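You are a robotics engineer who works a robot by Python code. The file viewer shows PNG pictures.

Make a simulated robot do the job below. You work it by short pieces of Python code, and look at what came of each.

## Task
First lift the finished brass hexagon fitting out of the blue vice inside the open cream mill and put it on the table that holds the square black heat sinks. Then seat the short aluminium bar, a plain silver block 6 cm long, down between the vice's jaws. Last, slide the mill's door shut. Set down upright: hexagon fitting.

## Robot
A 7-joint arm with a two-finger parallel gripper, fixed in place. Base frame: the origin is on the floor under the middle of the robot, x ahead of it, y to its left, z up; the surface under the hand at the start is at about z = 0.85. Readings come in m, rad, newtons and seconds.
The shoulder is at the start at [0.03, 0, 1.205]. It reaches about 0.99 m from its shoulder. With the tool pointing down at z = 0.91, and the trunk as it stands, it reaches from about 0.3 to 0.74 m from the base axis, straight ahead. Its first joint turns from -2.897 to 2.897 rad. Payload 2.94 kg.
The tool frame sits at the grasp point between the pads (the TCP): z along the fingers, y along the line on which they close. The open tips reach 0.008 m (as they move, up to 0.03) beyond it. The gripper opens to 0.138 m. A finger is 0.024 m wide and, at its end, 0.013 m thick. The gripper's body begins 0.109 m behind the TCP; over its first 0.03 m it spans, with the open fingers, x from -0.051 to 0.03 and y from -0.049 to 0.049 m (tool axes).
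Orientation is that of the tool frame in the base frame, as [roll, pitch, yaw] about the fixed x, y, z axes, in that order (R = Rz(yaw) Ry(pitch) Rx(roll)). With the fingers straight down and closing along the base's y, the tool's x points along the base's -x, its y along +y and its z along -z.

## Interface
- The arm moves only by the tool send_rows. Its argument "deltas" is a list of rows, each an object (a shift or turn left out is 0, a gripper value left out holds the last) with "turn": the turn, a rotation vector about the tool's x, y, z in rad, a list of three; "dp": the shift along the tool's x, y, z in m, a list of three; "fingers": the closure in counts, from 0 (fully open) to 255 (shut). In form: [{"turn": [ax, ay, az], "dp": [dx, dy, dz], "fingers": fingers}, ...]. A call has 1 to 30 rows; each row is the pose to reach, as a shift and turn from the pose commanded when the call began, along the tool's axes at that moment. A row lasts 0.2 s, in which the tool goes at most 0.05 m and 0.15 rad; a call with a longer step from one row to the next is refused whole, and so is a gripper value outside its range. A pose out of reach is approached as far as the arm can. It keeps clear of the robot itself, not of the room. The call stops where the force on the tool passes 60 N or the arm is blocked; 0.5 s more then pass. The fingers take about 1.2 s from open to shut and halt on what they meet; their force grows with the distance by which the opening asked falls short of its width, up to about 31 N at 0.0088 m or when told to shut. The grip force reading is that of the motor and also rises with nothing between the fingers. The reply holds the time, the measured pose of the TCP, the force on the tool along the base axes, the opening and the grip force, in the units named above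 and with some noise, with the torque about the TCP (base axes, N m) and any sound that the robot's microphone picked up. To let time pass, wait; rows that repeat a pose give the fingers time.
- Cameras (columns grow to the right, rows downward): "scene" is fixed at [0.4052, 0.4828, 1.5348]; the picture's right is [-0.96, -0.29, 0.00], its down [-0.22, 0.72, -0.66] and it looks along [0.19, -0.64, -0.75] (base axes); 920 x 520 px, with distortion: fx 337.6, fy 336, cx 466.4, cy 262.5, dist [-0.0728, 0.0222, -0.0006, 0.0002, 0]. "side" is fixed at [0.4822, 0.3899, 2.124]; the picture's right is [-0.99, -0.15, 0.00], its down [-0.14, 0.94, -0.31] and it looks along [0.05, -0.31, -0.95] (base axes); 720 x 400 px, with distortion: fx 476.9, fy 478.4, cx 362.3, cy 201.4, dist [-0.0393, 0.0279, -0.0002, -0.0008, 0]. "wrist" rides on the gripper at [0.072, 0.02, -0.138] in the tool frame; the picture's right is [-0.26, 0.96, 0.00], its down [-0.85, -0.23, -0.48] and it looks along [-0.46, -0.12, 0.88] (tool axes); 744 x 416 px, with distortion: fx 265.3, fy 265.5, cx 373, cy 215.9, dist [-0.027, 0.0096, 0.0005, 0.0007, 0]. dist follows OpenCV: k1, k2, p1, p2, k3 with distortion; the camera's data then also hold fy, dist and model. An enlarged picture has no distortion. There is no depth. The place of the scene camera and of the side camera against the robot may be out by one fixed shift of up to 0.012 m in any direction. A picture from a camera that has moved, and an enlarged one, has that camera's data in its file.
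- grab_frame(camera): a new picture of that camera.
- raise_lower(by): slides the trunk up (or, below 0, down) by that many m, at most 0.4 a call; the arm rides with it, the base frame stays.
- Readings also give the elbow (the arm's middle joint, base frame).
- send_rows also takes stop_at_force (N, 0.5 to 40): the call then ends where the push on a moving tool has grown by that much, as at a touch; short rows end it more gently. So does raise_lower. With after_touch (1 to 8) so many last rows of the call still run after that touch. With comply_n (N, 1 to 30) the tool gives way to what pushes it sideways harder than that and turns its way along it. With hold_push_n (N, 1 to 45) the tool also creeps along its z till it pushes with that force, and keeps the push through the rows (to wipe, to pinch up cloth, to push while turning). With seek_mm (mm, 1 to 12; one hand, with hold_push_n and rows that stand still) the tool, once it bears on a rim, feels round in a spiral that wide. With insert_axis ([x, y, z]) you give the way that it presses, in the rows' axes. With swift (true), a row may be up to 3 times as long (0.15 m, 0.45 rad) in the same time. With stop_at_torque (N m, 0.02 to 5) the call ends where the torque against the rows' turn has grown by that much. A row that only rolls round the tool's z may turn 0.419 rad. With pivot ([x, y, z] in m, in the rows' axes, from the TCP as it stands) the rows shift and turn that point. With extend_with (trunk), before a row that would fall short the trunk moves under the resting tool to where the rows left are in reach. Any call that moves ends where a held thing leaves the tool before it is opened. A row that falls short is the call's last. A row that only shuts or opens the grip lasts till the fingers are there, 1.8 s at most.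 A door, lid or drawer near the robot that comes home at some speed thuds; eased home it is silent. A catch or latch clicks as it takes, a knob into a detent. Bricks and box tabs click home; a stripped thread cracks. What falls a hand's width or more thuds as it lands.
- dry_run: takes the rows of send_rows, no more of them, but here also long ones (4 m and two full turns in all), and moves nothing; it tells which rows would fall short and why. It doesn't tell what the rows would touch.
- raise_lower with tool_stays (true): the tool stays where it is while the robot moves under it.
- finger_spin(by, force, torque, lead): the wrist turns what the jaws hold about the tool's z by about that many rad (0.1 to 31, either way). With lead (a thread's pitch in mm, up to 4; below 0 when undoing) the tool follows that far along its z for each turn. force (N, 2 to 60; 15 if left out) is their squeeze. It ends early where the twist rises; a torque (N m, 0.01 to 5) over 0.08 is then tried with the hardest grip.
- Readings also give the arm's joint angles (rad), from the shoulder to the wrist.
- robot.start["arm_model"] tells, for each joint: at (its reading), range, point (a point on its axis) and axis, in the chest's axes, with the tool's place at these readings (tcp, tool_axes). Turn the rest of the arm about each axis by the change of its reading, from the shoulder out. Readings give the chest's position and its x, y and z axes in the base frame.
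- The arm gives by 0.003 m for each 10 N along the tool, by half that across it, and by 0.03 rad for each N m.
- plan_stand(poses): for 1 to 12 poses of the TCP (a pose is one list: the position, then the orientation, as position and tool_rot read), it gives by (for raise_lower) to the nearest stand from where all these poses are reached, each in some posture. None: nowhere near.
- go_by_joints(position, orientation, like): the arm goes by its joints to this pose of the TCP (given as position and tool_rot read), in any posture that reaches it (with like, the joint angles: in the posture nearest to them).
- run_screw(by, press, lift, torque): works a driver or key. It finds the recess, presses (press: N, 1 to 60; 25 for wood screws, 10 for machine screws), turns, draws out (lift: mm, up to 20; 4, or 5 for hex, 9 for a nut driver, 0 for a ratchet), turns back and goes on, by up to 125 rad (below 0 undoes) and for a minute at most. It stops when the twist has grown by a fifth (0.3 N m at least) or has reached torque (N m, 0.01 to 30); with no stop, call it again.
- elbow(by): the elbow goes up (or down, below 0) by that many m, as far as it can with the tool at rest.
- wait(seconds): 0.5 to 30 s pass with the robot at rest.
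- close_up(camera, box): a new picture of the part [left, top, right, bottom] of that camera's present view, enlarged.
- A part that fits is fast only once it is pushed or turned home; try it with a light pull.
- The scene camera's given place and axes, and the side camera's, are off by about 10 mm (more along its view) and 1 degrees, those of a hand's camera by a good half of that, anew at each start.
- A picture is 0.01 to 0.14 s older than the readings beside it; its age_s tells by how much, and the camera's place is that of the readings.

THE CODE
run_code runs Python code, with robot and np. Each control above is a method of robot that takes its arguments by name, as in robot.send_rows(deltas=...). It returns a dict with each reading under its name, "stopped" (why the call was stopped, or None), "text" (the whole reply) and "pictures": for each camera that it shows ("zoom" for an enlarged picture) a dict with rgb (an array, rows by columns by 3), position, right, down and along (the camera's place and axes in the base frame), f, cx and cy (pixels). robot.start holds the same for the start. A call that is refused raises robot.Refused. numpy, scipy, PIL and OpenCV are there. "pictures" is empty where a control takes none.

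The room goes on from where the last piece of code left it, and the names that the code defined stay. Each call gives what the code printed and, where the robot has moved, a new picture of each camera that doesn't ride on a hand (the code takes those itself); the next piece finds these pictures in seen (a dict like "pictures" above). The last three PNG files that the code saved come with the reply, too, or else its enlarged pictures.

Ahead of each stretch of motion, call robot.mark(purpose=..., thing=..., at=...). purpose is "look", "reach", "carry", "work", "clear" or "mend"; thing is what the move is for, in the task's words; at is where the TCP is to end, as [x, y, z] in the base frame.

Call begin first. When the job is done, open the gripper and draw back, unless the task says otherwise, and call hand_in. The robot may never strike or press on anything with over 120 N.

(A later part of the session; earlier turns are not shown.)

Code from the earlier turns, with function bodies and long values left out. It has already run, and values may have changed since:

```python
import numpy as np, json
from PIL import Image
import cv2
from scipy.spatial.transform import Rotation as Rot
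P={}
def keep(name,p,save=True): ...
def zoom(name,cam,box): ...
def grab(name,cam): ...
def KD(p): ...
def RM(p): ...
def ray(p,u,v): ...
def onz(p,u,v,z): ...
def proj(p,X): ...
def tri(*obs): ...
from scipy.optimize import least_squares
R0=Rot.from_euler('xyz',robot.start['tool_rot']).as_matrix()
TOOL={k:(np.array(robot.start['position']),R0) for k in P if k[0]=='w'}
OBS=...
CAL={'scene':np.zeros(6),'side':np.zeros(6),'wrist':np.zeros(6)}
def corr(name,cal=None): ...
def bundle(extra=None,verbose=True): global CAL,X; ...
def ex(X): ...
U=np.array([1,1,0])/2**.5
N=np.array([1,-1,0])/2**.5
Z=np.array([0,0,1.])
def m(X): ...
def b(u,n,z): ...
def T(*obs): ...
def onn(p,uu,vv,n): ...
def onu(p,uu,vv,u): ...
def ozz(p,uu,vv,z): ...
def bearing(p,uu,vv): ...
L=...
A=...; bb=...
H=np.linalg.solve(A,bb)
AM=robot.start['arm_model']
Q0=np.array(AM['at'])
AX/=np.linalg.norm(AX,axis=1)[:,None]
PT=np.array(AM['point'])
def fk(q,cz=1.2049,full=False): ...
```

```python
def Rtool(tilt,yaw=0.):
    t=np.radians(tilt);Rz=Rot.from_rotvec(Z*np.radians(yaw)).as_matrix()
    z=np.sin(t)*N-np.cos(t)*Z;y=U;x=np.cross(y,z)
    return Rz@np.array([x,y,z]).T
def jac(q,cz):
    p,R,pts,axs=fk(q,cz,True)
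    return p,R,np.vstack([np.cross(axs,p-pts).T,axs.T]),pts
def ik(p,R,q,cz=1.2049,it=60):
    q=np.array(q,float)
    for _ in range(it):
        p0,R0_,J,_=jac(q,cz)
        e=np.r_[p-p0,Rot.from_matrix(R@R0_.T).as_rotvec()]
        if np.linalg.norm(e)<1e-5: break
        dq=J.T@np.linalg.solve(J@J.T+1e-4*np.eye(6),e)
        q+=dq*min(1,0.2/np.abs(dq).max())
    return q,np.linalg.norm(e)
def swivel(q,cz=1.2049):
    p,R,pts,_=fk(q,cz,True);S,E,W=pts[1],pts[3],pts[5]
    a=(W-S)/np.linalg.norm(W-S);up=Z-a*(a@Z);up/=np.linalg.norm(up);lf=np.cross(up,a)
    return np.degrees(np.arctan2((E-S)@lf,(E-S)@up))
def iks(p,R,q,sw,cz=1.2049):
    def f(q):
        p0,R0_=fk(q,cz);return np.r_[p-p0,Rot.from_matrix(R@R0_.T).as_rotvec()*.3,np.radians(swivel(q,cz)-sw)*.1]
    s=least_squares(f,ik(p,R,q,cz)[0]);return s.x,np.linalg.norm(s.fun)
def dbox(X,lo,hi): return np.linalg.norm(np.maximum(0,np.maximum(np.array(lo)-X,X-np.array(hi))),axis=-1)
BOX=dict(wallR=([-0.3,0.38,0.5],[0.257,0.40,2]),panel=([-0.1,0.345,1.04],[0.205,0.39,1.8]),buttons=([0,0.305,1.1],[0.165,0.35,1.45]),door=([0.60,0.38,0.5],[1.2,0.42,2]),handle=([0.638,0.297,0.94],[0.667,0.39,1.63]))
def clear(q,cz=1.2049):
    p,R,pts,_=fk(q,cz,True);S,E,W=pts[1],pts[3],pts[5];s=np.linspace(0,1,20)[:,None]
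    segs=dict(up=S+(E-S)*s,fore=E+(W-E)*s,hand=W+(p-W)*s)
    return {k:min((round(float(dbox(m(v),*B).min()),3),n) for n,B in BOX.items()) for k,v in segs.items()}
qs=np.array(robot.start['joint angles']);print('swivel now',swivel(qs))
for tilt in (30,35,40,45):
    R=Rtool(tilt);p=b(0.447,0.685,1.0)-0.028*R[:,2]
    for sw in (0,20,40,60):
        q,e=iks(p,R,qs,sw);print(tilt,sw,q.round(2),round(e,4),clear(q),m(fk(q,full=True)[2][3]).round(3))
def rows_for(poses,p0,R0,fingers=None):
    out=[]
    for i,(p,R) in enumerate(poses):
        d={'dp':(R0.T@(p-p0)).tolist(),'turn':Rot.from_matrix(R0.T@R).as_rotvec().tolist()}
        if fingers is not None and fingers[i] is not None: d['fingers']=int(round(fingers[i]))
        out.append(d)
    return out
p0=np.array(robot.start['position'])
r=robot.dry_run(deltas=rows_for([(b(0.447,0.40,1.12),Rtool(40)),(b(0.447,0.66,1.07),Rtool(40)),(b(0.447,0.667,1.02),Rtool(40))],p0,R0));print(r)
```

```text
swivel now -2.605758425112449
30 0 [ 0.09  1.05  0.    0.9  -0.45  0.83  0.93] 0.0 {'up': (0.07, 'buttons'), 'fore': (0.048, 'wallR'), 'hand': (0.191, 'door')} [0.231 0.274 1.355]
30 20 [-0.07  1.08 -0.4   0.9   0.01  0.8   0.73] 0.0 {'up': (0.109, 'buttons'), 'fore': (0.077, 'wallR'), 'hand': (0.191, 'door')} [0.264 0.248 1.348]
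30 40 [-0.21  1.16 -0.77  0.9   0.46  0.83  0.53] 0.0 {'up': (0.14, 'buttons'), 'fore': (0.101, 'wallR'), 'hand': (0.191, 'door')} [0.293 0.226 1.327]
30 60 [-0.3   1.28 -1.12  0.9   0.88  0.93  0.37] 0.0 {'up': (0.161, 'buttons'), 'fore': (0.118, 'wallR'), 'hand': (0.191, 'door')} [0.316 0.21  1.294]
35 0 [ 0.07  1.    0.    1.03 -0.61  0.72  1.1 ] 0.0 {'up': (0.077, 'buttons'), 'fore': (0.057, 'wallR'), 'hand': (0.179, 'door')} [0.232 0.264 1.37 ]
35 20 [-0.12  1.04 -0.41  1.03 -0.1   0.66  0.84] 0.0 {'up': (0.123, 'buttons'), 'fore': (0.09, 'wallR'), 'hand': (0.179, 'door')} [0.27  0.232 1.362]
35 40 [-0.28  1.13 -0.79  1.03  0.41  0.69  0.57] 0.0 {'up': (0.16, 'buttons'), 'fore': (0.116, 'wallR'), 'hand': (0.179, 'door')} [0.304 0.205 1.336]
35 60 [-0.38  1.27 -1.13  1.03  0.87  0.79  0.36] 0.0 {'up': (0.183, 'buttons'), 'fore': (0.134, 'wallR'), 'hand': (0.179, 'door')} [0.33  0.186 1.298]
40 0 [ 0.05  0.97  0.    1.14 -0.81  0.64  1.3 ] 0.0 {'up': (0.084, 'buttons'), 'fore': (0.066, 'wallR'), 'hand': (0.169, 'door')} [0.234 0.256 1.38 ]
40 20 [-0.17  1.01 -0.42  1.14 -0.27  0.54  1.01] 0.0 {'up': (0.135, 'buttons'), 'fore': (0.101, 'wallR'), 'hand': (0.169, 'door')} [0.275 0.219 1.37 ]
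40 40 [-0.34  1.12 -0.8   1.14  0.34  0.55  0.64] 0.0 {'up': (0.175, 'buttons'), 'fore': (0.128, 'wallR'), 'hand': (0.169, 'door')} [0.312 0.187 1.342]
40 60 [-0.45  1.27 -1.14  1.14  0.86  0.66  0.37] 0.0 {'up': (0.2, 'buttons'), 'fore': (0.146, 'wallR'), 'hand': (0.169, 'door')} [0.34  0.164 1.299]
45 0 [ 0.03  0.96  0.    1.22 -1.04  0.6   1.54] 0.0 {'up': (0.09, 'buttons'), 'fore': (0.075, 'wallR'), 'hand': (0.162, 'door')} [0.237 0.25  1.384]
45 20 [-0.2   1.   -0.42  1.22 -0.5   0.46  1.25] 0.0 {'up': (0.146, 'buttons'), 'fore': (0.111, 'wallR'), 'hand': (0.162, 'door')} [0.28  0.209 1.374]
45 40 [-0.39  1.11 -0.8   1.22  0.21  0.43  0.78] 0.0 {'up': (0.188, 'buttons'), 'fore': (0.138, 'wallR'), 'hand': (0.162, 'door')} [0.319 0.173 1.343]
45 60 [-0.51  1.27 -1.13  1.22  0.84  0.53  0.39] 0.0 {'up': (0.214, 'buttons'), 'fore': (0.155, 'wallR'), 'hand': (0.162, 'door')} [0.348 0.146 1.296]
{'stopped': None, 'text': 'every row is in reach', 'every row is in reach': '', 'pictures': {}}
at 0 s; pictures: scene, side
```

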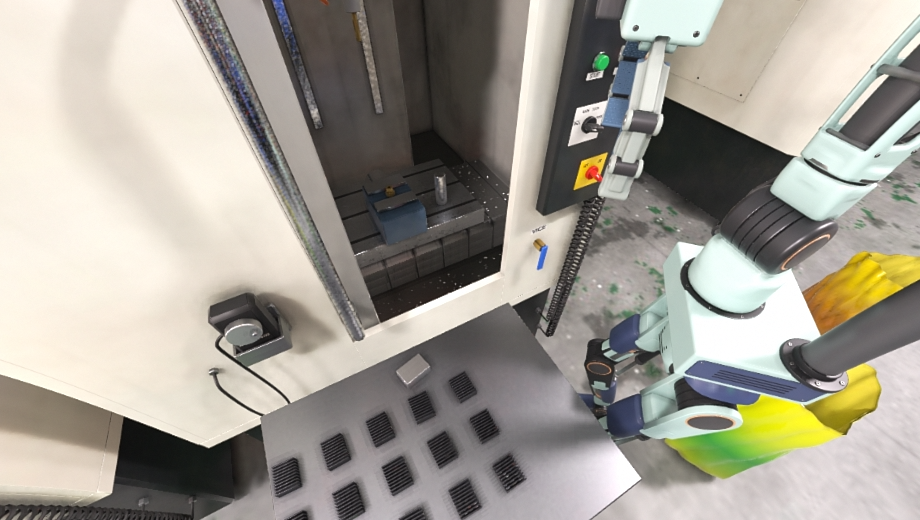

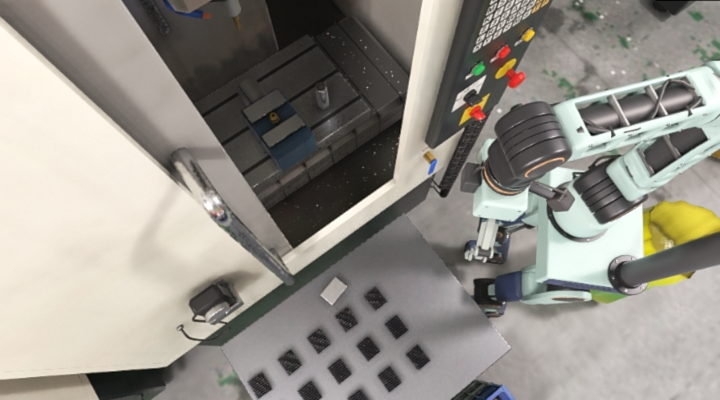

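```python
print('mast base',tri((corr('s0'),815,362),(corr('d0'),626,272)))
from scipy.spatial.transform import Slerp
def lin(pa,Ra,pb,Rb,n):
    sl=Slerp([0,1],Rot.from_matrix([Ra,Rb]));return [(pa+(pb-pa)*s,sl(s).as_matrix()) for s in np.arange(1,n+1)/n]
def sim(poses,q,cz=1.2049,every=1):
    for i,(p,R) in enumerate(poses):
        q,e=ik(p,R,q,cz)
        if i%every==0 or i==len(poses)-1: print(i,m(p).round(3),q.round(2),'sw',round(swivel(q,cz)),'e',round(e,4),clear(q,cz))
    return q
R40=Rtool(40)
pre=b(0.447,0.40,1.13)
path=lin(p0,R0,pre,R40,12)+lin(pre,R40,b(0.447,0.667,1.02),R40,8)
sim(path,qs,every=2)
print()
for sw in (30,45):
    q1,e=iks(pre,R40,qs,sw);print(q1.round(2))
    for s in np.linspace(0,1,6):
        q=qs+(q1-qs)*s;p,R=fk(q);print(m(p).round(3),m(R[:,2]).round(2),clear(q))
    sim(lin(pre,R40,b(0.447,0.667,1.02),R40,8),q1,every=2)
```

```text
mast base (array([-0.0827,  0.1311,  1.0675]), [0.0037, 0.0037])
0 [0.336 0.159 1.345] [-0.63 -0.14 -0.19  1.66 -0.07  1.58  0.5 ] sw -2 e 0.0 {'up': (0.281, 'buttons'), 'fore': (0.232, 'panel'), 'hand': (0.225, 'buttons')}
2 [0.356 0.202 1.306] [-0.6  -0.11 -0.19  1.75 -0.16  1.38  0.62] sw -2 e 0.0 {'up': (0.28, 'buttons'), 'fore': (0.226, 'panel'), 'hand': (0.203, 'wallR')}
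4 [0.376 0.246 1.267] [-0.58 -0.05 -0.2   1.82 -0.27  1.19  0.77] sw -1 e 0.0 {'up': (0.277, 'buttons'), 'fore': (0.22, 'buttons'), 'hand': (0.179, 'wallR')}
6 [0.396 0.29  1.228] [-0.56  0.05 -0.21  1.87 -0.39  1.02  0.97] sw 1 e 0.0 {'up': (0.271, 'buttons'), 'fore': (0.21, 'buttons'), 'hand': (0.166, 'wallR')}
8 [0.417 0.334 1.189] [-0.56  0.17 -0.23  1.88 -0.54  0.87  1.22] sw 3 e 0.0 {'up': (0.263, 'buttons'), 'fore': (0.207, 'buttons'), 'hand': (0.166, 'wallR')}
10 [0.437 0.378 1.15 ] [-0.59  0.33 -0.3   1.85 -0.69  0.77  1.5 ] sw 6 e 0.0 {'up': (0.254, 'buttons'), 'fore': (0.212, 'buttons'), 'hand': (0.163, 'door')}
12 [0.447 0.433 1.116] [-0.54  0.48 -0.34  1.77 -0.74  0.68  1.59] sw 9 e 0.0 {'up': (0.235, 'buttons'), 'fore': (0.195, 'door'), 'hand': (0.153, 'door')}
14 [0.447 0.5   1.089] [-0.4   0.61 -0.33  1.65 -0.7   0.59  1.49] sw 11 e 0.0 {'up': (0.201, 'buttons'), 'fore': (0.163, 'door'), 'hand': (0.153, 'door')}
16 [0.447 0.567 1.061] [-0.26  0.74 -0.29  1.49 -0.66  0.55  1.38] sw 11 e 0.0 {'up': (0.164, 'buttons'), 'fore': (0.135, 'wallR'), 'hand': (0.153, 'door')}
18 [0.447 0.634 1.034] [-0.12  0.89 -0.22  1.27 -0.61  0.56  1.26] sw 10 e 0.0 {'up': (0.126, 'buttons'), 'fore': (0.1, 'wallR'), 'hand': (0.158, 'door')}
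19 [0.447 0.667 1.02 ] [-0.05  0.98 -0.18  1.14 -0.59  0.59  1.19] sw 9 e 0.0 {'up': (0.107, 'buttons'), 'fore': (0.082, 'wallR'), 'hand': (0.169, 'door')}

[-1.09  0.61 -1.    1.82 -0.17  0.59  1.19]
[0.326 0.138 1.365] [ 0.  0. -1.] {'up': (0.281, 'buttons'), 'fore': (0.236, 'panel'), 'hand': (0.232, 'buttons')}
[0.378 0.19  1.298] [ 0.    0.06 -1.  ] {'up': (0.275, 'buttons'), 'fore': (0.226, 'panel'), 'hand': (0.225, 'wallR')}
[0.412 0.243 1.232] [-0.01  0.17 -0.99] {'up': (0.274, 'buttons'), 'fore': (0.225, 'buttons'), 'hand': (0.207, 'wallR')}
[0.431 0.297 1.177] [-0.02  0.31 -0.95] {'up': (0.28, 'buttons'), 'fore': (0.219, 'handle'), 'hand': (0.188, 'door')}
[0.44  0.351 1.141] [-0.02  0.48 -0.88] {'up': (0.284, 'buttons'), 'fore': (0.206, 'handle'), 'hand': (0.163, 'door')}
[0.447 0.4   1.13 ] [ 0.    0.64 -0.77] {'up': (0.284, 'buttons'), 'fore': (0.204, 'handle'), 'hand': (0.153, 'door')}
0 [0.447 0.433 1.116] [-0.97  0.65 -0.94  1.77 -0.14  0.55  1.14] sw 30 e 0.0 {'up': (0.284, 'buttons'), 'fore': (0.195, 'door'), 'hand': (0.153, 'door')}
2 [0.447 0.5   1.089] [-0.74  0.74 -0.82  1.65 -0.09  0.49  1.04] sw 30 e 0.0 {'up': (0.26, 'buttons'), 'fore': (0.163, 'door'), 'hand': (0.153, 'door')}
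4 [0.447 0.567 1.061] [-0.53  0.85 -0.72  1.49 -0.04  0.48  0.95] sw 30 e 0.0 {'up': (0.22, 'buttons'), 'fore': (0.153, 'door'), 'hand': (0.153, 'door')}
6 [0.447 0.634 1.034] [-0.34  0.98 -0.63  1.27 -0.01  0.5   0.88] sw 29 e 0.0 {'up': (0.177, 'buttons'), 'fore': (0.131, 'wallR'), 'hand': (0.158, 'door')}
7 [0.447 0.667 1.02 ] [-0.25  1.05 -0.59  1.14  0.    0.53  0.85] sw 29 e 0.0 {'up': (0.155, 'buttons'), 'fore': (0.114, 'wallR'), 'hand': (0.169, 'door')}
[-1.22  0.79 -1.26  1.82  0.29  0.61  0.82]
[0.326 0.138 1.365] [ 0.  0. -1.] {'up': (0.281, 'buttons'), 'fore': (0.236, 'panel'), 'hand': (0.232, 'buttons')}
[0.386 0.177 1.284] [-0.   -0.02 -1.  ] {'up': (0.274, 'buttons'), 'fore': (0.223, 'panel'), 'hand': (0.236, 'wallR')}
[0.424 0.221 1.204] [-0.01  0.04 -1.  ] {'up': (0.276, 'buttons'), 'fore': (0.225, 'buttons'), 'hand': (0.227, 'handle')}
[0.44  0.275 1.14 ] [-0.02  0.18 -0.98] {'up': (0.284, 'buttons'), 'fore': (0.207, 'handle'), 'hand': (0.191, 'door')}
[0.444 0.338 1.111] [-0.02  0.4  -0.92] {'up': (0.284, 'buttons'), 'fore': (0.2, 'handle'), 'hand': (0.162, 'door')}
[0.447 0.4   1.13 ] [ 0.    0.64 -0.77] {'up': (0.284, 'buttons'), 'fore': (0.204, 'handle'), 'hand': (0.153, 'door')}
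0 [0.447 0.433 1.116] [-1.1   0.81 -1.2   1.77  0.31  0.57  0.78] sw 44 e 0.0 {'up': (0.284, 'buttons'), 'fore': (0.195, 'door'), 'hand': (0.153, 'door')}
2 [0.447 0.5   1.089] [-0.87  0.87 -1.06  1.65  0.36  0.52  0.7 ] sw 43 e 0.0 {'up': (0.28, 'buttons'), 'fore': (0.163, 'door'), 'hand': (0.153, 'door')}
4 [0.447 0.567 1.061] [-0.65  0.96 -0.96  1.49  0.39  0.5   0.63] sw 42 e 0.0 {'up': (0.245, 'buttons'), 'fore': (0.153, 'door'), 'hand': (0.153, 'door')}
6 [0.447 0.634 1.034] [-0.46  1.07 -0.88  1.27  0.42  0.53  0.6 ] sw 43 e 0.0 {'up': (0.203, 'buttons'), 'fore': (0.146, 'wallR'), 'hand': (0.158, 'door')}
7 [0.447 0.667 1.02 ] [-0.36  1.14 -0.85  1.14  0.43  0.56  0.59] sw 43 e 0.0 {'up': (0.18, 'buttons'), 'fore': (0.132, 'wallR'), 'hand': (0.169, 'door')}
at 0 s; pictures: none, as the robot has not moved
```

```python
def eul(R): return Rot.from_matrix(R).as_euler('xyz').tolist()
LAST=None
def show(r):
    global LAST
    LAST=r
    R=Rot.from_euler('xyz',r['tool_rot']).as_matrix();q=np.array(r['joint angles']);cz=r['chest position'][2]
    print('stopped',r['stopped'],'t',r['t'],'m',m(r['position']),'z',m(R[:,2]).round(3),'y',m(R[:,1]).round(3),'F',m(r['contact_force']).round(1),'Tq',m(r['wrist_torque']).round(2),'w',r['grip_width'],'gf',r['gripper_force'])
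    print('  q',q.round(2),'sw',round(swivel(q,cz)),'cz',cz,'elbow',m(r['elbow']).round(3),clear(q,cz))
    ex_=[l for l in r['text'].split('\n') if not any(l.startswith(k) for k in ['t:','position','tool_rot','contact_force','wrist_torque','grip_width','gripper_force','joint angles','elbow','trunk','chest'])]
    if ex_: print('  ',ex_)
q1,e=iks(pre,R40,qs,38)
robot.mark(purpose='reach',thing='brass hexagon fitting',at=b(0.447,0.665,1.02).tolist())
r=robot.go_by_joints(position=pre.tolist(),orientation=eul(R40),like=q1.tolist());show(r)
CMD=(pre.copy(),R40.copy())
grab('w1','wrist');zoom('w1v','wrist',[250,150,500,330])
```

```text
stopped None t 2.6 m [0.4462 0.4008 1.1292] z [-0.003  0.64  -0.768] y [ 1.     0.001 -0.003] F [-0.4  0.1 -0.3] Tq [-0.02 -0.02 -0.02] w 0.138 gf 0.1
  q [-1.16  0.7  -1.14  1.81  0.06  0.6   1.  ] sw 37 cz 1.2036 elbow [ 0.259 -0.038  1.47 ] {'up': (0.284, 'buttons'), 'fore': (0.203, 'handle'), 'hand': (0.153, 'door')}
at 3 s; pictures: scene, side, w1.png, w1v.png
```

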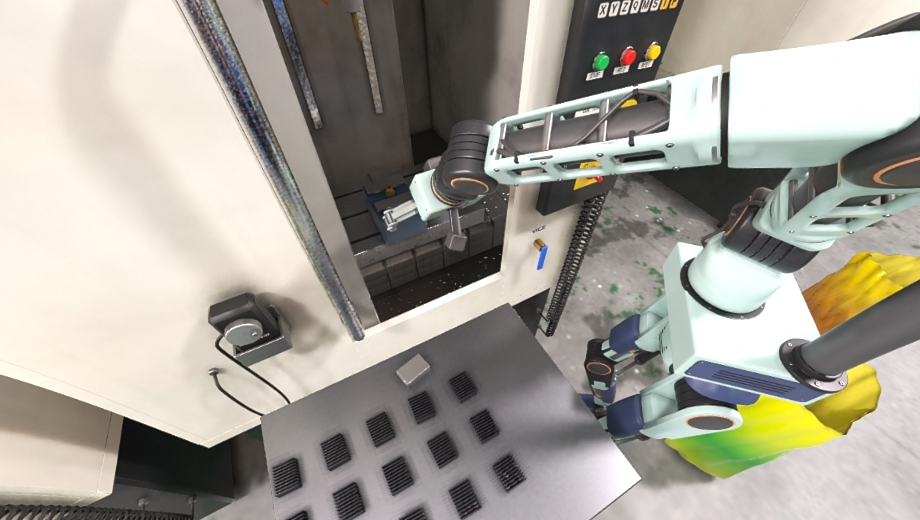

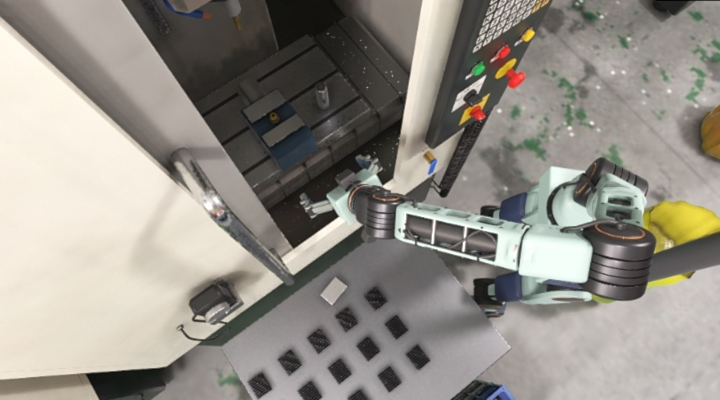

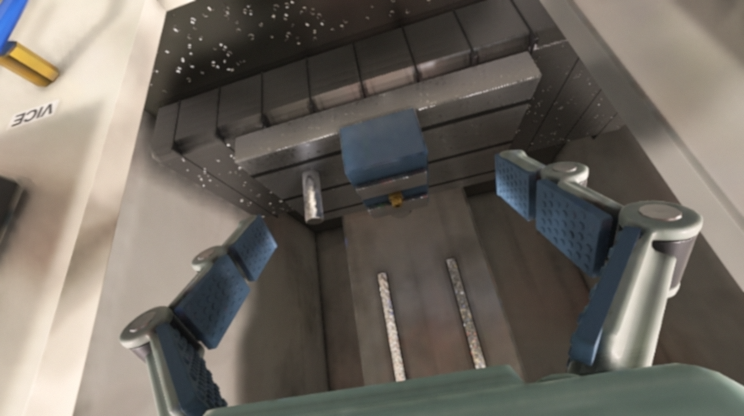

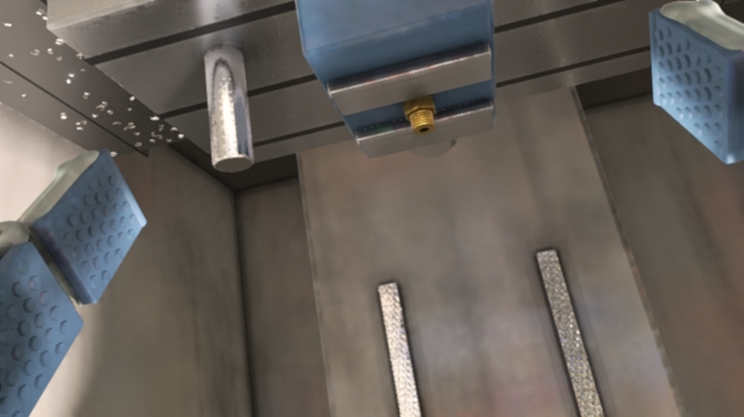

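```python
zoom('w1v','wrist',[325,105,455,225]);
def overlay(name,pts,out='ov.png',col=(255,0,0)):
    im=P[name]['rgb'].copy()
    for k,x in pts.items():
        uv=proj(corr(name),x)[0]
        if 0<=uv[0]<im.shape[1] and 0<=uv[1]<im.shape[0]:
            cv2.drawMarker(im,(int(round(uv[0])),int(round(uv[1]))),col,cv2.MARKER_CROSS,7,1);print(k,uv.round(1))
    Image.fromarray(im).save(out)
zoom('w1t','wrist',[220,40,560,230])
overlay('w1v',X)
print({k:proj(corr('w1t'),X[k])[0].round(1) for k in ['mtab','cyl','vbl','vbr']})
```

```text
fit [395.1 365.2]
cyl [110.5 413.7]
nj_nearL [491.4 248.1]
nj_nearR [250.2 308.8]
nj_farL [494.8 287. ]
nj_farR [273.9 341.1]
fj_nearL [496.9 328.8]
fj_nearR [294.3 376.6]
fj_farL [499.2 360.8]
fj_farR [312.2 404. ]
vbl [447.8  27.2]
vbr [194.3  98.1]
{'mtab': array([ 35.4, 277.7]), 'cyl': array([208.9, 403.3]), 'vbl': array([419. , 162.5]), 'vbr': array([261.1, 206.7])}
at 3 s; pictures: w1v.png, w1t.png, ov.png
```

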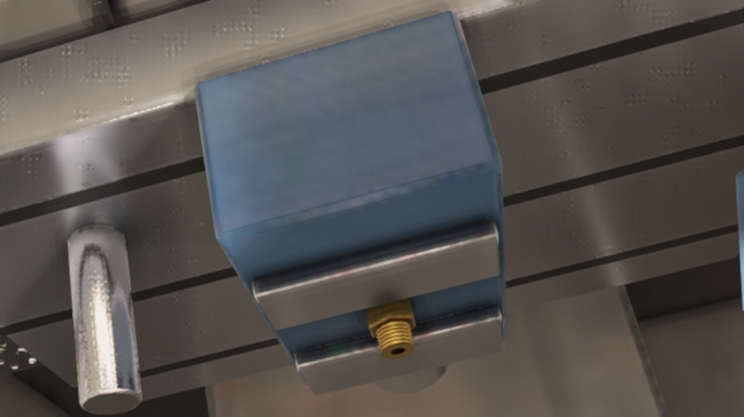

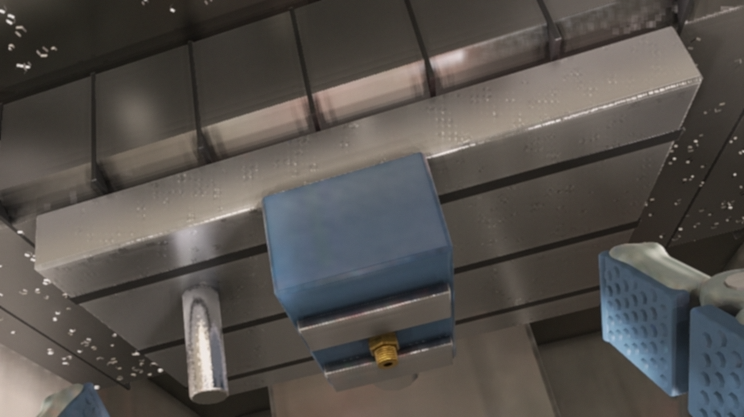

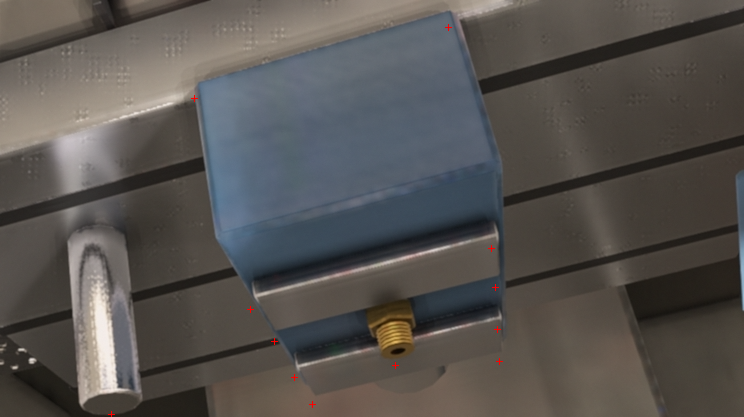

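```python
OBS['fit']=[('sf',385,199),('df',341,174),('wf',341,265),('w1v',398,351)]
for k,(u_,v_) in dict(cyl=(111,402),nj_nearL=(496,233),nj_nearR=(255,295),nj_farL=(499,274),nj_farR=(277,330),fj_nearL=(501,317),fj_nearR=(297,365),fj_farL=(501,350),fj_farR=(316,394),vbl=(452,11),vbr=(197,82)).items(): OBS[k].append(('w1v',u_,v_))
OBS['mtab'].append(('w1t',37,268))
OBS['mtabL']=[('wv',729,249),('w1t',701,76)]
OBS['cutter']=[('ss',497,160),('ds',393,98)]
OBS['green']=[('s0',601,62),('dp',327,138),('w0',27,321)]
def ex(X):
    r=[]
    js=[X[k][2] for k in X if k[1:3]=='j_']; r+=list((np.array(js)-np.mean(js))/0.001)
    js=[X[k][2] for k in ['ba','bb','bc','bd']]; r+=list((np.array(js)-np.mean(js))/0.001)
    js=[X[k][2] for k in ['tabc','tabc2','tabc3']]; r+=list((np.array(js)-np.mean(js))/0.002)
    return r
bundle(ex)
for k in X: print(k,m(X[k]))
```

```text
{'scene': array([ 0.0137,  0.0064, -0.0272, -0.003 ,  0.001 ,  0.0048]), 'side': array([-0.0015, -0.0029,  0.0009, -0.0116, -0.0012, -0.0015]), 'wrist': array([ 0.0013,  0.0015,  0.0058,  0.0026, -0.004 , -0.0037])} 22.94627406025892
fit [ 0.8027 -0.1623  1.0065] [[-0.2, -0.5], [-0.0, -0.1], [0.2, -0.8], [0.2, 0.1]]
cyl [ 0.6956 -0.2697  0.9973] [[0.3, 0.1], [0.1, 0.7], [-1.1, 0.0], [0.8, -0.0]]
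nj_nearL [ 0.7968 -0.0794  0.9902] [[-0.1, 0.4], [1.8, -1.1], [1.6, 0.5], [0.1, 0.4]]
nj_nearR [ 0.7192 -0.1572  0.9908] [[0.4, 0.7], [-0.9, -0.2], [0.6, 0.8], [-0.8, -0.0]]
nj_farL [ 0.8228 -0.1049  0.9913] [[0.2, 1.0], [-0.5, -0.7], [-0.3, -0.4], [0.1, -0.1]]
nj_farR [ 0.747  -0.1836  0.9909] [[0.8, -1.1], [-0.5, -0.4], [0.9, 0.1], [-0.1, -1.0]]
fj_nearL [ 0.8584 -0.1405  0.9905] [[-0.3, -2.2], [0.0, 0.2], [0.8, -0.9], [-0.2, 0.0]]
fj_nearR [ 0.7804 -0.2182  0.9906] [[0.6, 0.6], [-0.0, 0.3], [-0.1, 1.6], [-0.0, 0.1]]
fj_farL [ 0.8893 -0.1717  0.9908] [[-0.2, -0.3], [0.0, 0.4], [-1.7, -1.1], [0.9, 0.1]]
fj_farR [ 0.8125 -0.2492  0.9909] [[-2.6, 0.9], [0.7, 0.9], [-2.3, 1.8], [-0.6, -0.3]]
ba [0.5831 0.2093 0.8683] [[-0.4, -0.2], [-0.0, 0.5], [-0.9, -0.9]]
bb [0.5493 0.2295 0.8677] [[0.0, -0.3], [0.7, -0.1], [1.2, 0.6]]
bc [0.5796 0.2809 0.8683] [[0.4, 0.5], [-0.3, -0.4], [-0.1, 0.7]]
bd [0.6135 0.2612 0.8682] [[-0.5, -0.3], [0.5, 1.2], [-1.6, -0.2]]
tabc [0.4242 0.0023 0.8438] [[0.3, -0.4], [-0.6, -0.2], [0.6, -0.5]]
openc [ 0.4672 -0.0964  0.8392] [[-0.5, -0.4], [0.0, 0.3], [-0.2, -0.9]]
valve [ 0.365  -0.1242  0.8492] [[-0.1, 0.1], [0.6, -1.2], [1.0, -0.0]]
mtab [ 0.5625 -0.2775  0.8952] [[-0.0, 0.4], [-1.0, -0.1], [-0.8, 0.4]]
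tabc2 [0.1081 0.3218 0.8439] [[-0.1, -0.8], [0.4, 1.6]]
vbl [ 0.7749 -0.0522  0.8967] [[0.6, 1.7], [0.4, -0.5], [-0.3, 1.8], [0.4, 0.0]]
vbr [ 0.6916 -0.1354  0.8963] [[0.1, 0.0], [0.1, -0.6], [0.6, -1.0], [0.3, 0.3]]
panel [ 0.3854 -0.111   1.0484] [[1.3, 0.5], [-1.4, 0.7], [-0.7, 1.2]]
tabc3 [0.8481 0.4283 0.8444] [[0.3, 0.0], [-1.2, 0.3], [-0.2, -0.4]]
mtabL [0.9302 0.0753 0.8809] [[0.7, 0.1], [-0.4, 0.0]]
cutter [ 0.8026 -0.1588  1.3611] [[-0.3, 0.1], [0.3, -0.1]]
green [ 0.3459 -0.1336  1.3693] [[0.3, -0.2], [-0.4, 0.1], [-0.1, -0.2]]
fit [0.4528 0.6823 1.0065]
cyl [0.3012 0.6826 0.9973]
nj_nearL [0.5073 0.6196 0.9902]
nj_nearR [0.3974 0.6197 0.9908]
nj_farL [0.5076 0.656  0.9913]
nj_farR [0.3984 0.658  0.9909]
fj_nearL [0.5077 0.7063 0.9905]
fj_nearR [0.3976 0.7061 0.9906]
fj_farL [0.5074 0.7503 0.9908]
fj_farR [0.3983 0.7508 0.9909]
ba [0.5603 0.2643 0.8683]
bb [0.5507 0.2261 0.8677]
bc [0.6085 0.2112 0.8683]
bd [0.6185 0.2491 0.8682]
tabc [0.3016 0.2983 0.8438]
openc [0.2622 0.3985 0.8392]
valve [0.1702 0.3459 0.8492]
mtab [0.2015 0.594  0.8952]
tabc2 [ 0.304  -0.1511  0.8439]
vbl [0.511  0.5849 0.8967]
vbr [0.3933 0.5848 0.8963]
panel [0.194  0.351  1.0484]
tabc3 [0.9025 0.2968 0.8444]
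mtabL [0.711  0.6045 0.8809]
cutter [0.4552 0.6799 1.3611]
green [0.1502 0.3391 1.3693]
at 3 s; pictures: none, as the robot has not moved
```

```python
from scipy.interpolate import CubicSpline, PchipInterpolator
def mkpath(wps,vmax=0.04,wmax=0.12,n=None,start=None,blend=0.06):
    """polyline through (p,R) waypoints with rounded corners, eased"""
    pts=[start or CMD]+list(wps)
    R0_=pts[0][1]
    V=np.array([np.r_[p,Rot.from_matrix(R0_.T@R).as_rotvec()*vmax/wmax] for p,R in pts])
    dense=[V[0]]
    for i in range(1,len(V)):
        if i<len(V)-1:
            la=np.linalg.norm(V[i]-V[i-1]);lb=np.linalg.norm(V[i+1]-V[i])
            bl=blend[i-1] if hasattr(blend,'__len__') else blend
            a=V[i]+(V[i-1]-V[i])*min(bl/la,0.5 if i>1 else 0.8);c=V[i]+(V[i+1]-V[i])*min(bl/lb,0.5 if i<len(V)-2 else 0.8)
            dense+=[dense[-1]+(a-dense[-1])*s for s in np.linspace(0,1,20)[1:]]
            dense+=[(1-s)**2*a+2*s*(1-s)*V[i]+s*s*c for s in np.linspace(0,1,20)[1:]]
        else:
            l=dense[-1];dense+=[l+(V[i]-l)*s for s in np.linspace(0,1,20)[1:]]
    D=np.array(dense);dd=np.diff(D,axis=0)
    s=np.r_[0,np.cumsum(np.maximum(np.linalg.norm(dd[:,:3],axis=1),np.linalg.norm(dd[:,3:],axis=1))+1e-9)]
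    if n is None: n=int(np.ceil(s[-1]/vmax))+3
    w=np.ones(n);ramp=[0.3,0.7]
    for i,x in enumerate(ramp):
        if i<n: w[i]=min(w[i],x)
    for i,x in enumerate([0.2,0.5,0.8]):
        if i<n: w[-1-i]=min(w[-1-i],x)
    t=np.cumsum(w)/w.sum()*s[-1]
    out=np.array([np.interp(t,s,D[:,k]) for k in range(6)]).T
    return [(o[:3],R0_@Rot.from_rotvec(o[3:]*wmax/vmax).as_matrix()) for o in out]
def go(poses,fingers=None,**kw):
    global CMD
    if fingers is not None and not hasattr(fingers,'__len__'): fingers=[fingers]*len(poses)
    r=robot.send_rows(deltas=rows_for(poses,CMD[0],CMD[1],fingers),**kw)
    if r['stopped'] is None: CMD=(poses[-1][0].copy(),poses[-1][1].copy())
    else: CMD=(np.array(r['position']),Rot.from_euler('xyz',r['tool_rot']).as_matrix())
    show(r);return r
hov=b(0.4528,0.640,1.055)
path=mkpath([(b(0.452,0.58,1.10),R40),(hov,R40)])
sim(path,np.array(LAST['joint angles']),every=3)
robot.mark(purpose='reach',thing='brass hexagon fitting',at=b(0.4528,0.669,1.017).tolist())
r=go(path,np.minimum(165,np.linspace(30,260,len(path))))
grab('w2','wrist');zoom('w2v','wrist',[290,130,510,290]);zoom('s2v','scene',[350,150,470,240]);zoom('d2v','side',[230,80,350,170])
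```

```text
0 [0.447 0.41  1.128] [-1.13  0.7  -1.12  1.8   0.07  0.58  0.99] sw 37 e 0.0 {'up': (0.284, 'buttons'), 'fore': (0.201, 'handle'), 'hand': (0.153, 'door')}
3 [0.45  0.501 1.113] [-0.82  0.77 -0.97  1.62  0.12  0.55  0.86] sw 36 e 0.0 {'up': (0.272, 'buttons'), 'fore': (0.16, 'door'), 'hand': (0.15, 'door')}
6 [0.452 0.598 1.083] [-0.51  0.91 -0.82  1.36  0.19  0.56  0.75] sw 36 e 0.0 {'up': (0.215, 'buttons'), 'fore': (0.148, 'door'), 'hand': (0.148, 'door')}
9 [0.453 0.64  1.055] [-0.39  1.01 -0.76  1.22  0.21  0.56  0.72] sw 36 e 0.0 {'up': (0.188, 'buttons'), 'fore': (0.138, 'wallR'), 'hand': (0.154, 'door')}
stopped None t 5.1 m [0.4528 0.6393 1.055 ] z [-0.     0.641 -0.767] y [1.    0.001 0.   ] F [-0.1 -1.6 -0.3] Tq [-0.02  0.01  0.02] w 0.0493 gf 0.0
  q [-0.39  1.01 -0.76  1.22  0.21  0.57  0.72] sw 36 cz 1.2036 elbow [0.304 0.166 1.377] {'up': (0.187, 'buttons'), 'fore': (0.138, 'wallR'), 'hand': (0.154, 'door')}
   ["joints allow a turn about the tool's z of: [2.793, -4.363]"]
at 5 s; pictures: scene, side, w2v.png, s2v.png, d2v.png
```

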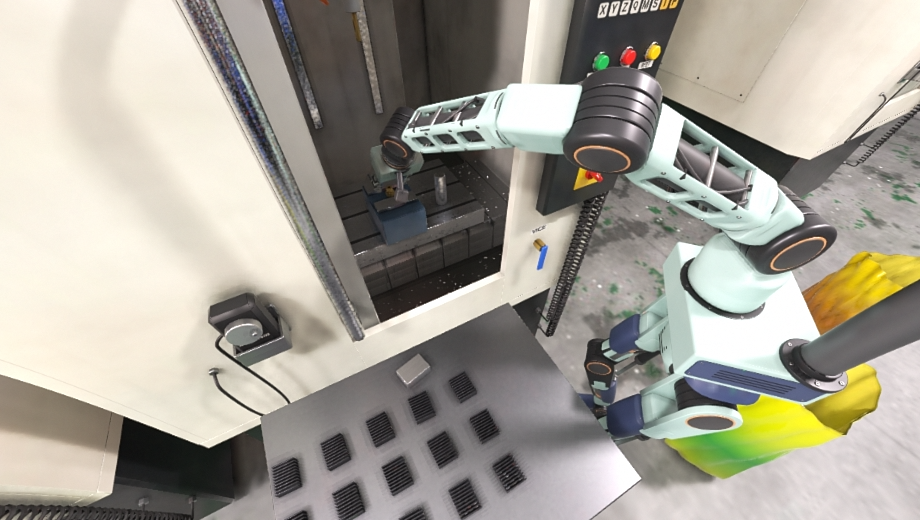

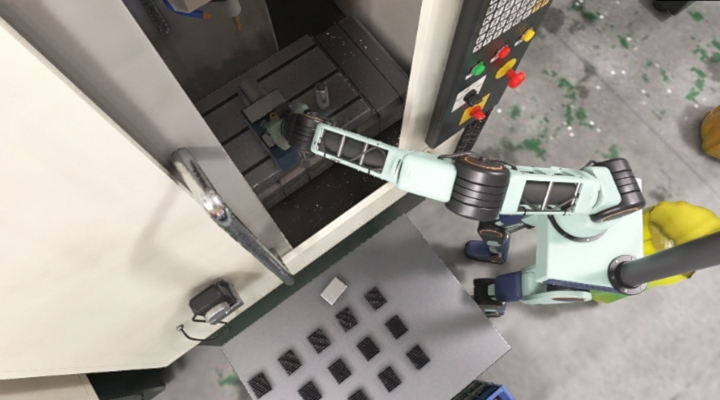

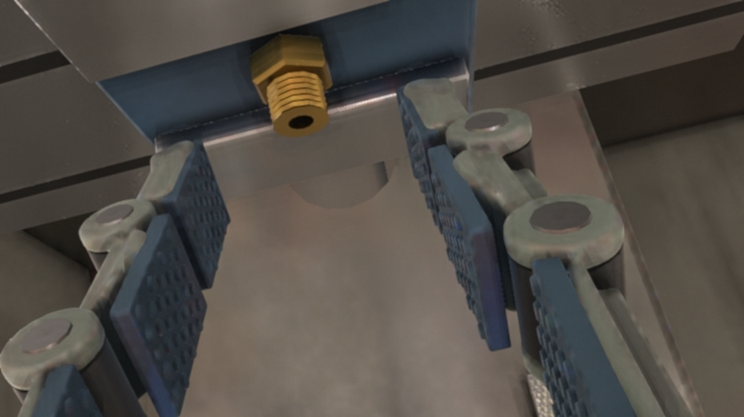

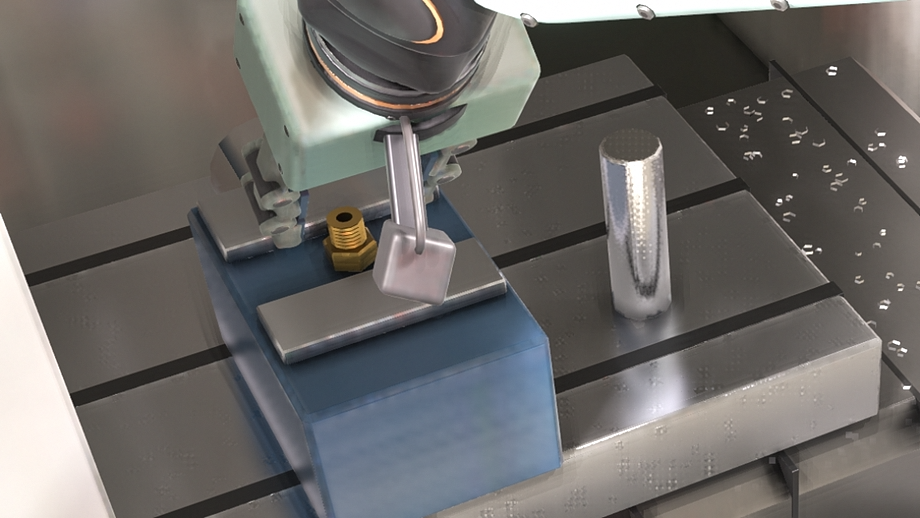

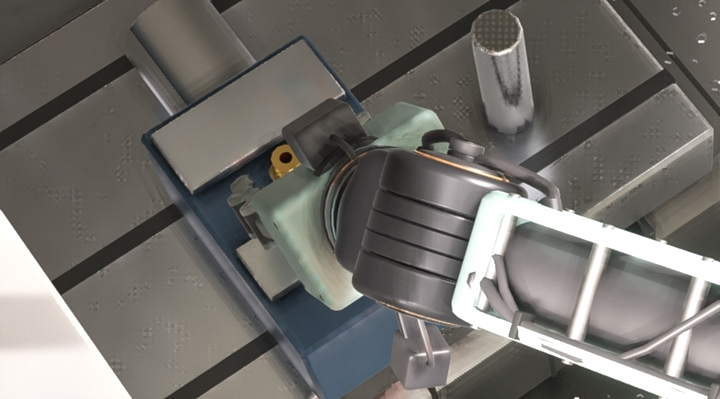

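```python
TOOL['w2']=(np.array(LAST['position']),Rot.from_euler('xyz',LAST['tool_rot']).as_matrix())
zoom('w2a','wrist',[300,60,470,200]);zoom('w2f','wrist',[325,130,450,230])
overlay('w2a',X)
```

```text
fit [337.6 350.1]
nj_nearL [530.1  52.7]
nj_nearR [ 12.2 208.9]
nj_farL [529.1 183.8]
nj_farR [103.1 304.7]
fj_nearL [525.1 297.2]
fj_nearR [174.2 386.8]
fj_farL [522.5 367.2]
at 5 s; pictures: w2a.png, w2f.png, ov.png
```

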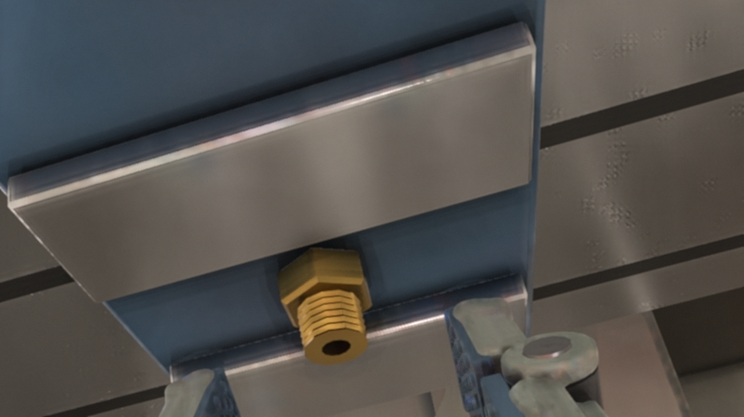

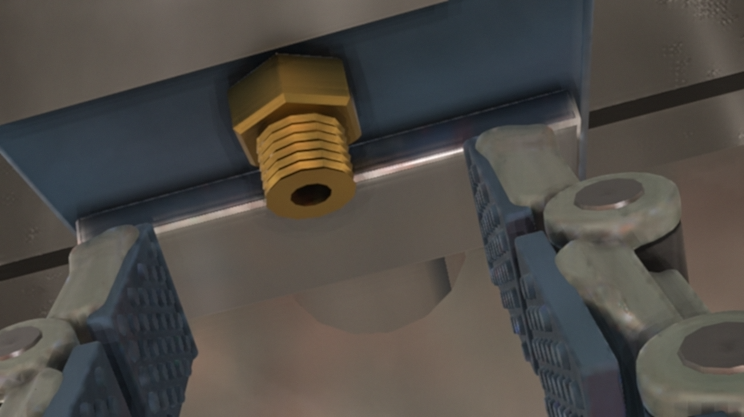

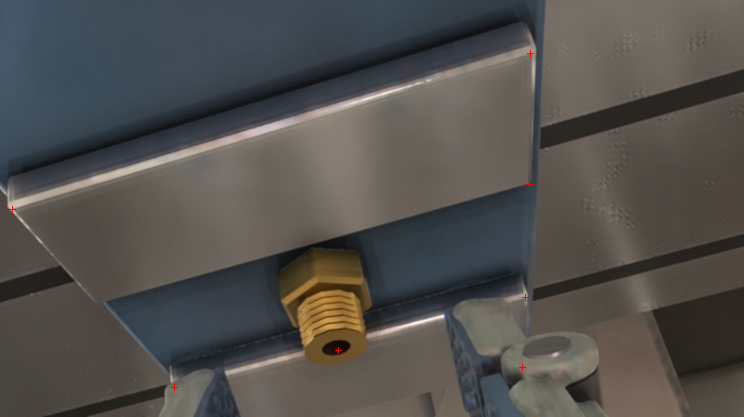

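```python
OBS['fit'].append(('w2a',336,348))
for k,(u_,v_) in dict(nj_nearL=(533,50),nj_nearR=(11,208),nj_farL=(531,183),nj_farR=(101,303),fj_nearL=(525,295),fj_nearR=(172,385)).items(): OBS[k].append(('w2a',u_,v_))
OBS['floorL']=[('w2a',528,24),('w1v',494,222),('wf',639,125),('sf',258,528-5)][:3]
OBS['floorR']=[('w2a',9,178),('w1v',253,281),('sf',748,366)]
OBS['floorFR']=[('w2a',170,367),('w1v',295,354),('sf',598,155),('wf',139,176)]
OBS['floorFL']=[('w2a',521,276),('w1v',499,305),('sf',128,301),('wf',500,321)]
bundle(ex,False);print(CAL)
for k in X: print(k,m(X[k]))
def tplane(name,tool,uu,vv,ax,val):
    o,d=ray(corr(name),uu,vv);p,R=tool;o=R.T@(o-p);d=R.T@d;return o+d*(val-o[ax])/d[ax]
w=0.0493
print('L+',tplane('w2f',TOOL['w2'],151,225,1,-w/2),tplane('w2f',TOOL['w2'],151,225,0,0.012))
print('L-',tplane('w2f',TOOL['w2'],197,353,1,-w/2),tplane('w2f',TOOL['w2'],197,353,0,-0.012))
print('R+',tplane('w2f',TOOL['w2'],465,143,0,0.012))
w=0.138
print('open L+',tplane('w1v' if 0 else 'wv',TOOL['w0'],251,22,1,-w/2),tplane('wv',TOOL['w0'],251,22,0,-0.012))
print('open R+',tplane('wb',TOOL['w0'],528,156,1,w/2),tplane('wb',TOOL['w0'],528,156,0,0.012),'R-',tplane('wb',TOOL['w0'],533,291,1,w/2),tplane('wb',TOOL['w0'],533,291,0,-0.012))
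zf=np.mean([X[k][2] for k in X if k.startswith('floor')]);print('floor',zf)
for nm,uv in dict(v0=(277,55),v1=(343,59)).items(): print(nm,ozz('w2f',*uv,zf))
print('hex top', [onn('w2f',283,98,0.6823-0.0127),onn('w2f',350,101,0.6823-0.00635),onn('w2f',233,127,0.6823-0.00635)])
```

```text
{'scene': array([ 0.0139,  0.0037, -0.0266, -0.005 , -0.0001,  0.0064]), 'side': array([-0.0008, -0.0051,  0.0036, -0.0135, -0.0021, -0.0004]), 'wrist': array([ 0.0014,  0.0031,  0.0059,  0.0027, -0.0028, -0.0028])}
fit [0.4532 0.6802 1.0092]
cyl [0.3026 0.6802 1.    ]
nj_nearL [0.5075 0.6187 0.9929]
nj_nearR [0.3982 0.6188 0.9935]
nj_farL [0.5077 0.6547 0.9942]
nj_farR [0.3992 0.656  0.9938]
fj_nearL [0.5076 0.7043 0.9931]
fj_nearR [0.3983 0.7036 0.9933]
fj_farL [0.5076 0.748  0.9936]
fj_farR [0.3991 0.7482 0.9937]
ba [0.5607 0.2643 0.8719]
bb [0.5512 0.2263 0.8713]
bc [0.6088 0.2115 0.8719]
bd [0.6187 0.2493 0.8718]
tabc [0.3033 0.2978 0.8472]
openc [0.2639 0.3977 0.8422]
valve [0.1723 0.3453 0.8519]
mtab [0.2037 0.592  0.8984]
tabc2 [ 0.3058 -0.1496  0.8474]
vbl [0.5113 0.5833 0.9004]
vbr [0.3944 0.5828 0.9001]
panel [0.1958 0.3504 1.0506]
tabc3 [0.902  0.297  0.8479]
mtabL [0.7094 0.602  0.8856]
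cutter [0.4548 0.678  1.3623]
green [0.1519 0.3386 1.3703]
floorL [0.5078 0.6178 0.9871]
floorR [0.399  0.6169 0.9876]
floorFR [0.399  0.702  0.9879]
floorFL [0.5076 0.7035 0.987 ]
L+ [ 0.0083 -0.0247  0.0379] [ 0.012  -0.0218  0.0268]
L- [-0.0167 -0.0247  0.0377] [-0.012  -0.0222  0.028 ]
R+ [0.012  0.0281 0.0274]
open L+ [-0.0152 -0.069   0.0095] [-0.012  -0.0655  0.0038]
open R+ [ 0.0149  0.069  -0.0038] [0.012  0.0718 0.0037] R- [-0.0076  0.069  -0.003 ] [-0.012  0.072  0.005]
floor 0.9874303044999895
v0 [0.4532 0.6655 0.9874]
v1 [0.4645 0.6717 0.9874]
hex top [array([0.4524, 0.6696, 0.9939]), array([0.4639, 0.676 , 0.9938]), array([0.4411, 0.676 , 0.9927])]
at 5 s; pictures: none, as the robot has not moved
```

```python
FING=[('w2f','w2',151,225,+1,-1,0.0493,'a'),('w2f','w2',197,353,-1,-1,0.0493,'a'),('w2f','w2',465,143,+1,+1,0.0493,'a'),
      ('wv','w0',251,22,-1,-1,0.138,'o'),('wb','w0',528,156,1,1,0.138,'o'),('wb','w0',533,291,-1,1,0.138,'o'),('w1t','w1',598,255,1,1,0.138,'o')]
TOOL['w1']=(b(0.4462,0.4008,1.1292),None)
def tool_from_cam(name):
    # tool pose from the nominal camera pose in the picture
    M0=RM(P['w0']);M=RM(P[name]);Rr=M.T@M0;U_,_,Vt=np.linalg.svd(Rr);R=U_@Vt@R0
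    off=R0.T@(np.array(P['w0']['position'])-p0)
    return np.array(P[name]['position'])-R@off,R
def bundle2(verbose=True):
    global CAL,X,EXT
    names=list(OBS)
    x0=np.concatenate([CAL['scene'],CAL['side'],CAL['wrist']]+[tri(*[(corr(p),u,v) for p,u,v in OBS[n]])[0] for n in names]+[[0.028,0.007,0.012]])
    def unpack(x): return {'scene':x[:6],'side':x[6:12],'wrist':x[12:18]},{n:x[18+3*i:21+3*i] for i,n in enumerate(names)}
    TT={f[0]:tool_from_cam(f[0]) for f in FING}
    def f(x):
        cal,Xs=unpack(x);cs={};r=[]
        for n in names:
            for p,u,v in OBS[n]:
                if p not in cs: cs[p]=corr(p,cal)
                r+=list((proj(cs[p],Xs[n])[0]-[u,v])/1.5)
        for p,_,u,v,sx,sy,w,k in FING:
            if p not in cs: cs[p]=corr(p,cal)
            pt=TT[p][0]+TT[p][1]@np.array([sx*x[-1],sy*w/2,x[-3] if k=='a' else x[-2]])
            r+=list((proj(cs[p],pt)[0]-[u,v])/3)
        r+=[(x[-2]-0.007)/0.001,(x[-1]-0.012)/0.0007]
        r+=list(x[0:3]/0.009)+list(x[3:6]/0.012)+list(x[6:9]/0.009)+list(x[9:12]/0.012)+list(x[12:15]/0.004)+list(x[15:18]/0.007)
        r+=list(ex(Xs));return np.array(r)
    s=least_squares(f,x0,loss='soft_l1',x_scale=0.01);CAL,X=unpack(s.x);EXT=s.x[-3:]
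    print(CAL,s.cost,EXT)
    for p,_,u,v,sx,sy,w,k in FING:
        pt=TT[p][0]+TT[p][1]@np.array([sx*EXT[2],sy*w/2,EXT[0] if k=='a' else EXT[1]]);print(p,(proj(corr(p),pt)[0]-[u,v]).round(1),end=' ')
    print()
bundle2()
for k in X: print(k,m(X[k]))
```

```text
{'scene': array([ 0.0149,  0.0028, -0.0228, -0.0054,  0.0006,  0.0076]), 'side': array([-0.    , -0.007 ,  0.0075, -0.0136, -0.0019,  0.0009]), 'wrist': array([-0.0016,  0.0024,  0.0082,  0.0028, -0.0027, -0.0015])} 35.336808582057955 [0.0272 0.007  0.0118]
w2f [ 0.2 -0.6] w2f [1.  0.7] w2f [-1.6  0.6] wv [-0.7 -1.4] wb [-1.1  0.7] wb [1.1 0.8] w1t [ 1.1 -1.5] 
fit [0.4502 0.6813 1.0073]
cyl [0.2998 0.6812 0.998 ]
nj_nearL [0.5045 0.62   0.991 ]
nj_nearR [0.3953 0.6199 0.9916]
nj_farL [0.5047 0.6559 0.9923]
nj_farR [0.3963 0.6571 0.9918]
fj_nearL [0.5046 0.7055 0.9913]
fj_nearR [0.3954 0.7046 0.9914]
fj_farL [0.5045 0.7491 0.9918]
fj_farR [0.3962 0.7492 0.9918]
ba [0.5583 0.266  0.8703]
bb [0.5488 0.228  0.8697]
bc [0.6063 0.2133 0.8702]
bd [0.6162 0.2511 0.8702]
tabc [0.3011 0.2991 0.8456]
openc [0.2616 0.3989 0.8404]
valve [0.1702 0.3464 0.8502]
mtab [0.2011 0.593  0.8964]
tabc2 [ 0.3042 -0.1478  0.8458]
vbl [0.5085 0.5846 0.8985]
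vbr [0.3916 0.584  0.8982]
panel [0.1935 0.3516 1.0487]
tabc3 [0.8992 0.2992 0.8464]
mtabL [0.7067 0.6037 0.8837]
cutter [0.4518 0.6791 1.36  ]
green [0.1497 0.3396 1.368 ]
floorL [0.5049 0.6191 0.9853]
floorR [0.3962 0.6181 0.9857]
floorFR [0.3961 0.703  0.986 ]
floorFL [0.5046 0.7045 0.9852]
at 5 s; pictures: none, as the robot has not moved
```

```python
print('-n vertex bottom',T(('sf',425,320),('df',380,250),('wf',373,164),('w2f',277,55)))
print('-n vertex top',T(('sf',421,284),('df',378,235),('wf',374,197),('w2f',283,98)))
print('+u vertex bottom',T(('sf',363,319),('df',335,254),('w2f',343,59)))
print('+u vertex top',T(('sf',359,283),('df',330,239),('w2f',350,101)))
print('-u vertex top',T(('sf',457,255),('df',402,197),('w2f',233,127),('wf',324,196)))
print('camera box', T(('s2v',412,265),('d2v',420,358)), m(corr('w2')['position']))
im=P['w2f']['rgb'].copy();im=cv2.resize(im[20:240,200:400],None,fx=4,fy=4,interpolation=cv2.INTER_CUBIC);Image.fromarray(im).save('a.png')
```

```text
-n vertex bottom (array([0.4501, 0.6701, 0.9828]), [0.0002, 0.0007, 0.0005, 0.0002])
-n vertex top (array([0.4504, 0.6666, 0.9954]), [0.0008, 0.0005, 0.0009, 0.0006])
+u vertex bottom (array([0.4614, 0.6756, 0.9836]), [0.0003, 0.0003, 0.0001])
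+u vertex top (array([0.461 , 0.6747, 0.9936]), [0.0, 0.0, 0.0])
-u vertex top (array([0.4393, 0.6731, 0.9946]), [0.0004, 0.0001, 0.0009, 0.0012])
camera box (array([0.4745, 0.4828, 1.1207]), [0.0001, 0.0001]) [0.4693 0.5037 1.1136]
at 5 s; pictures: a.png
```

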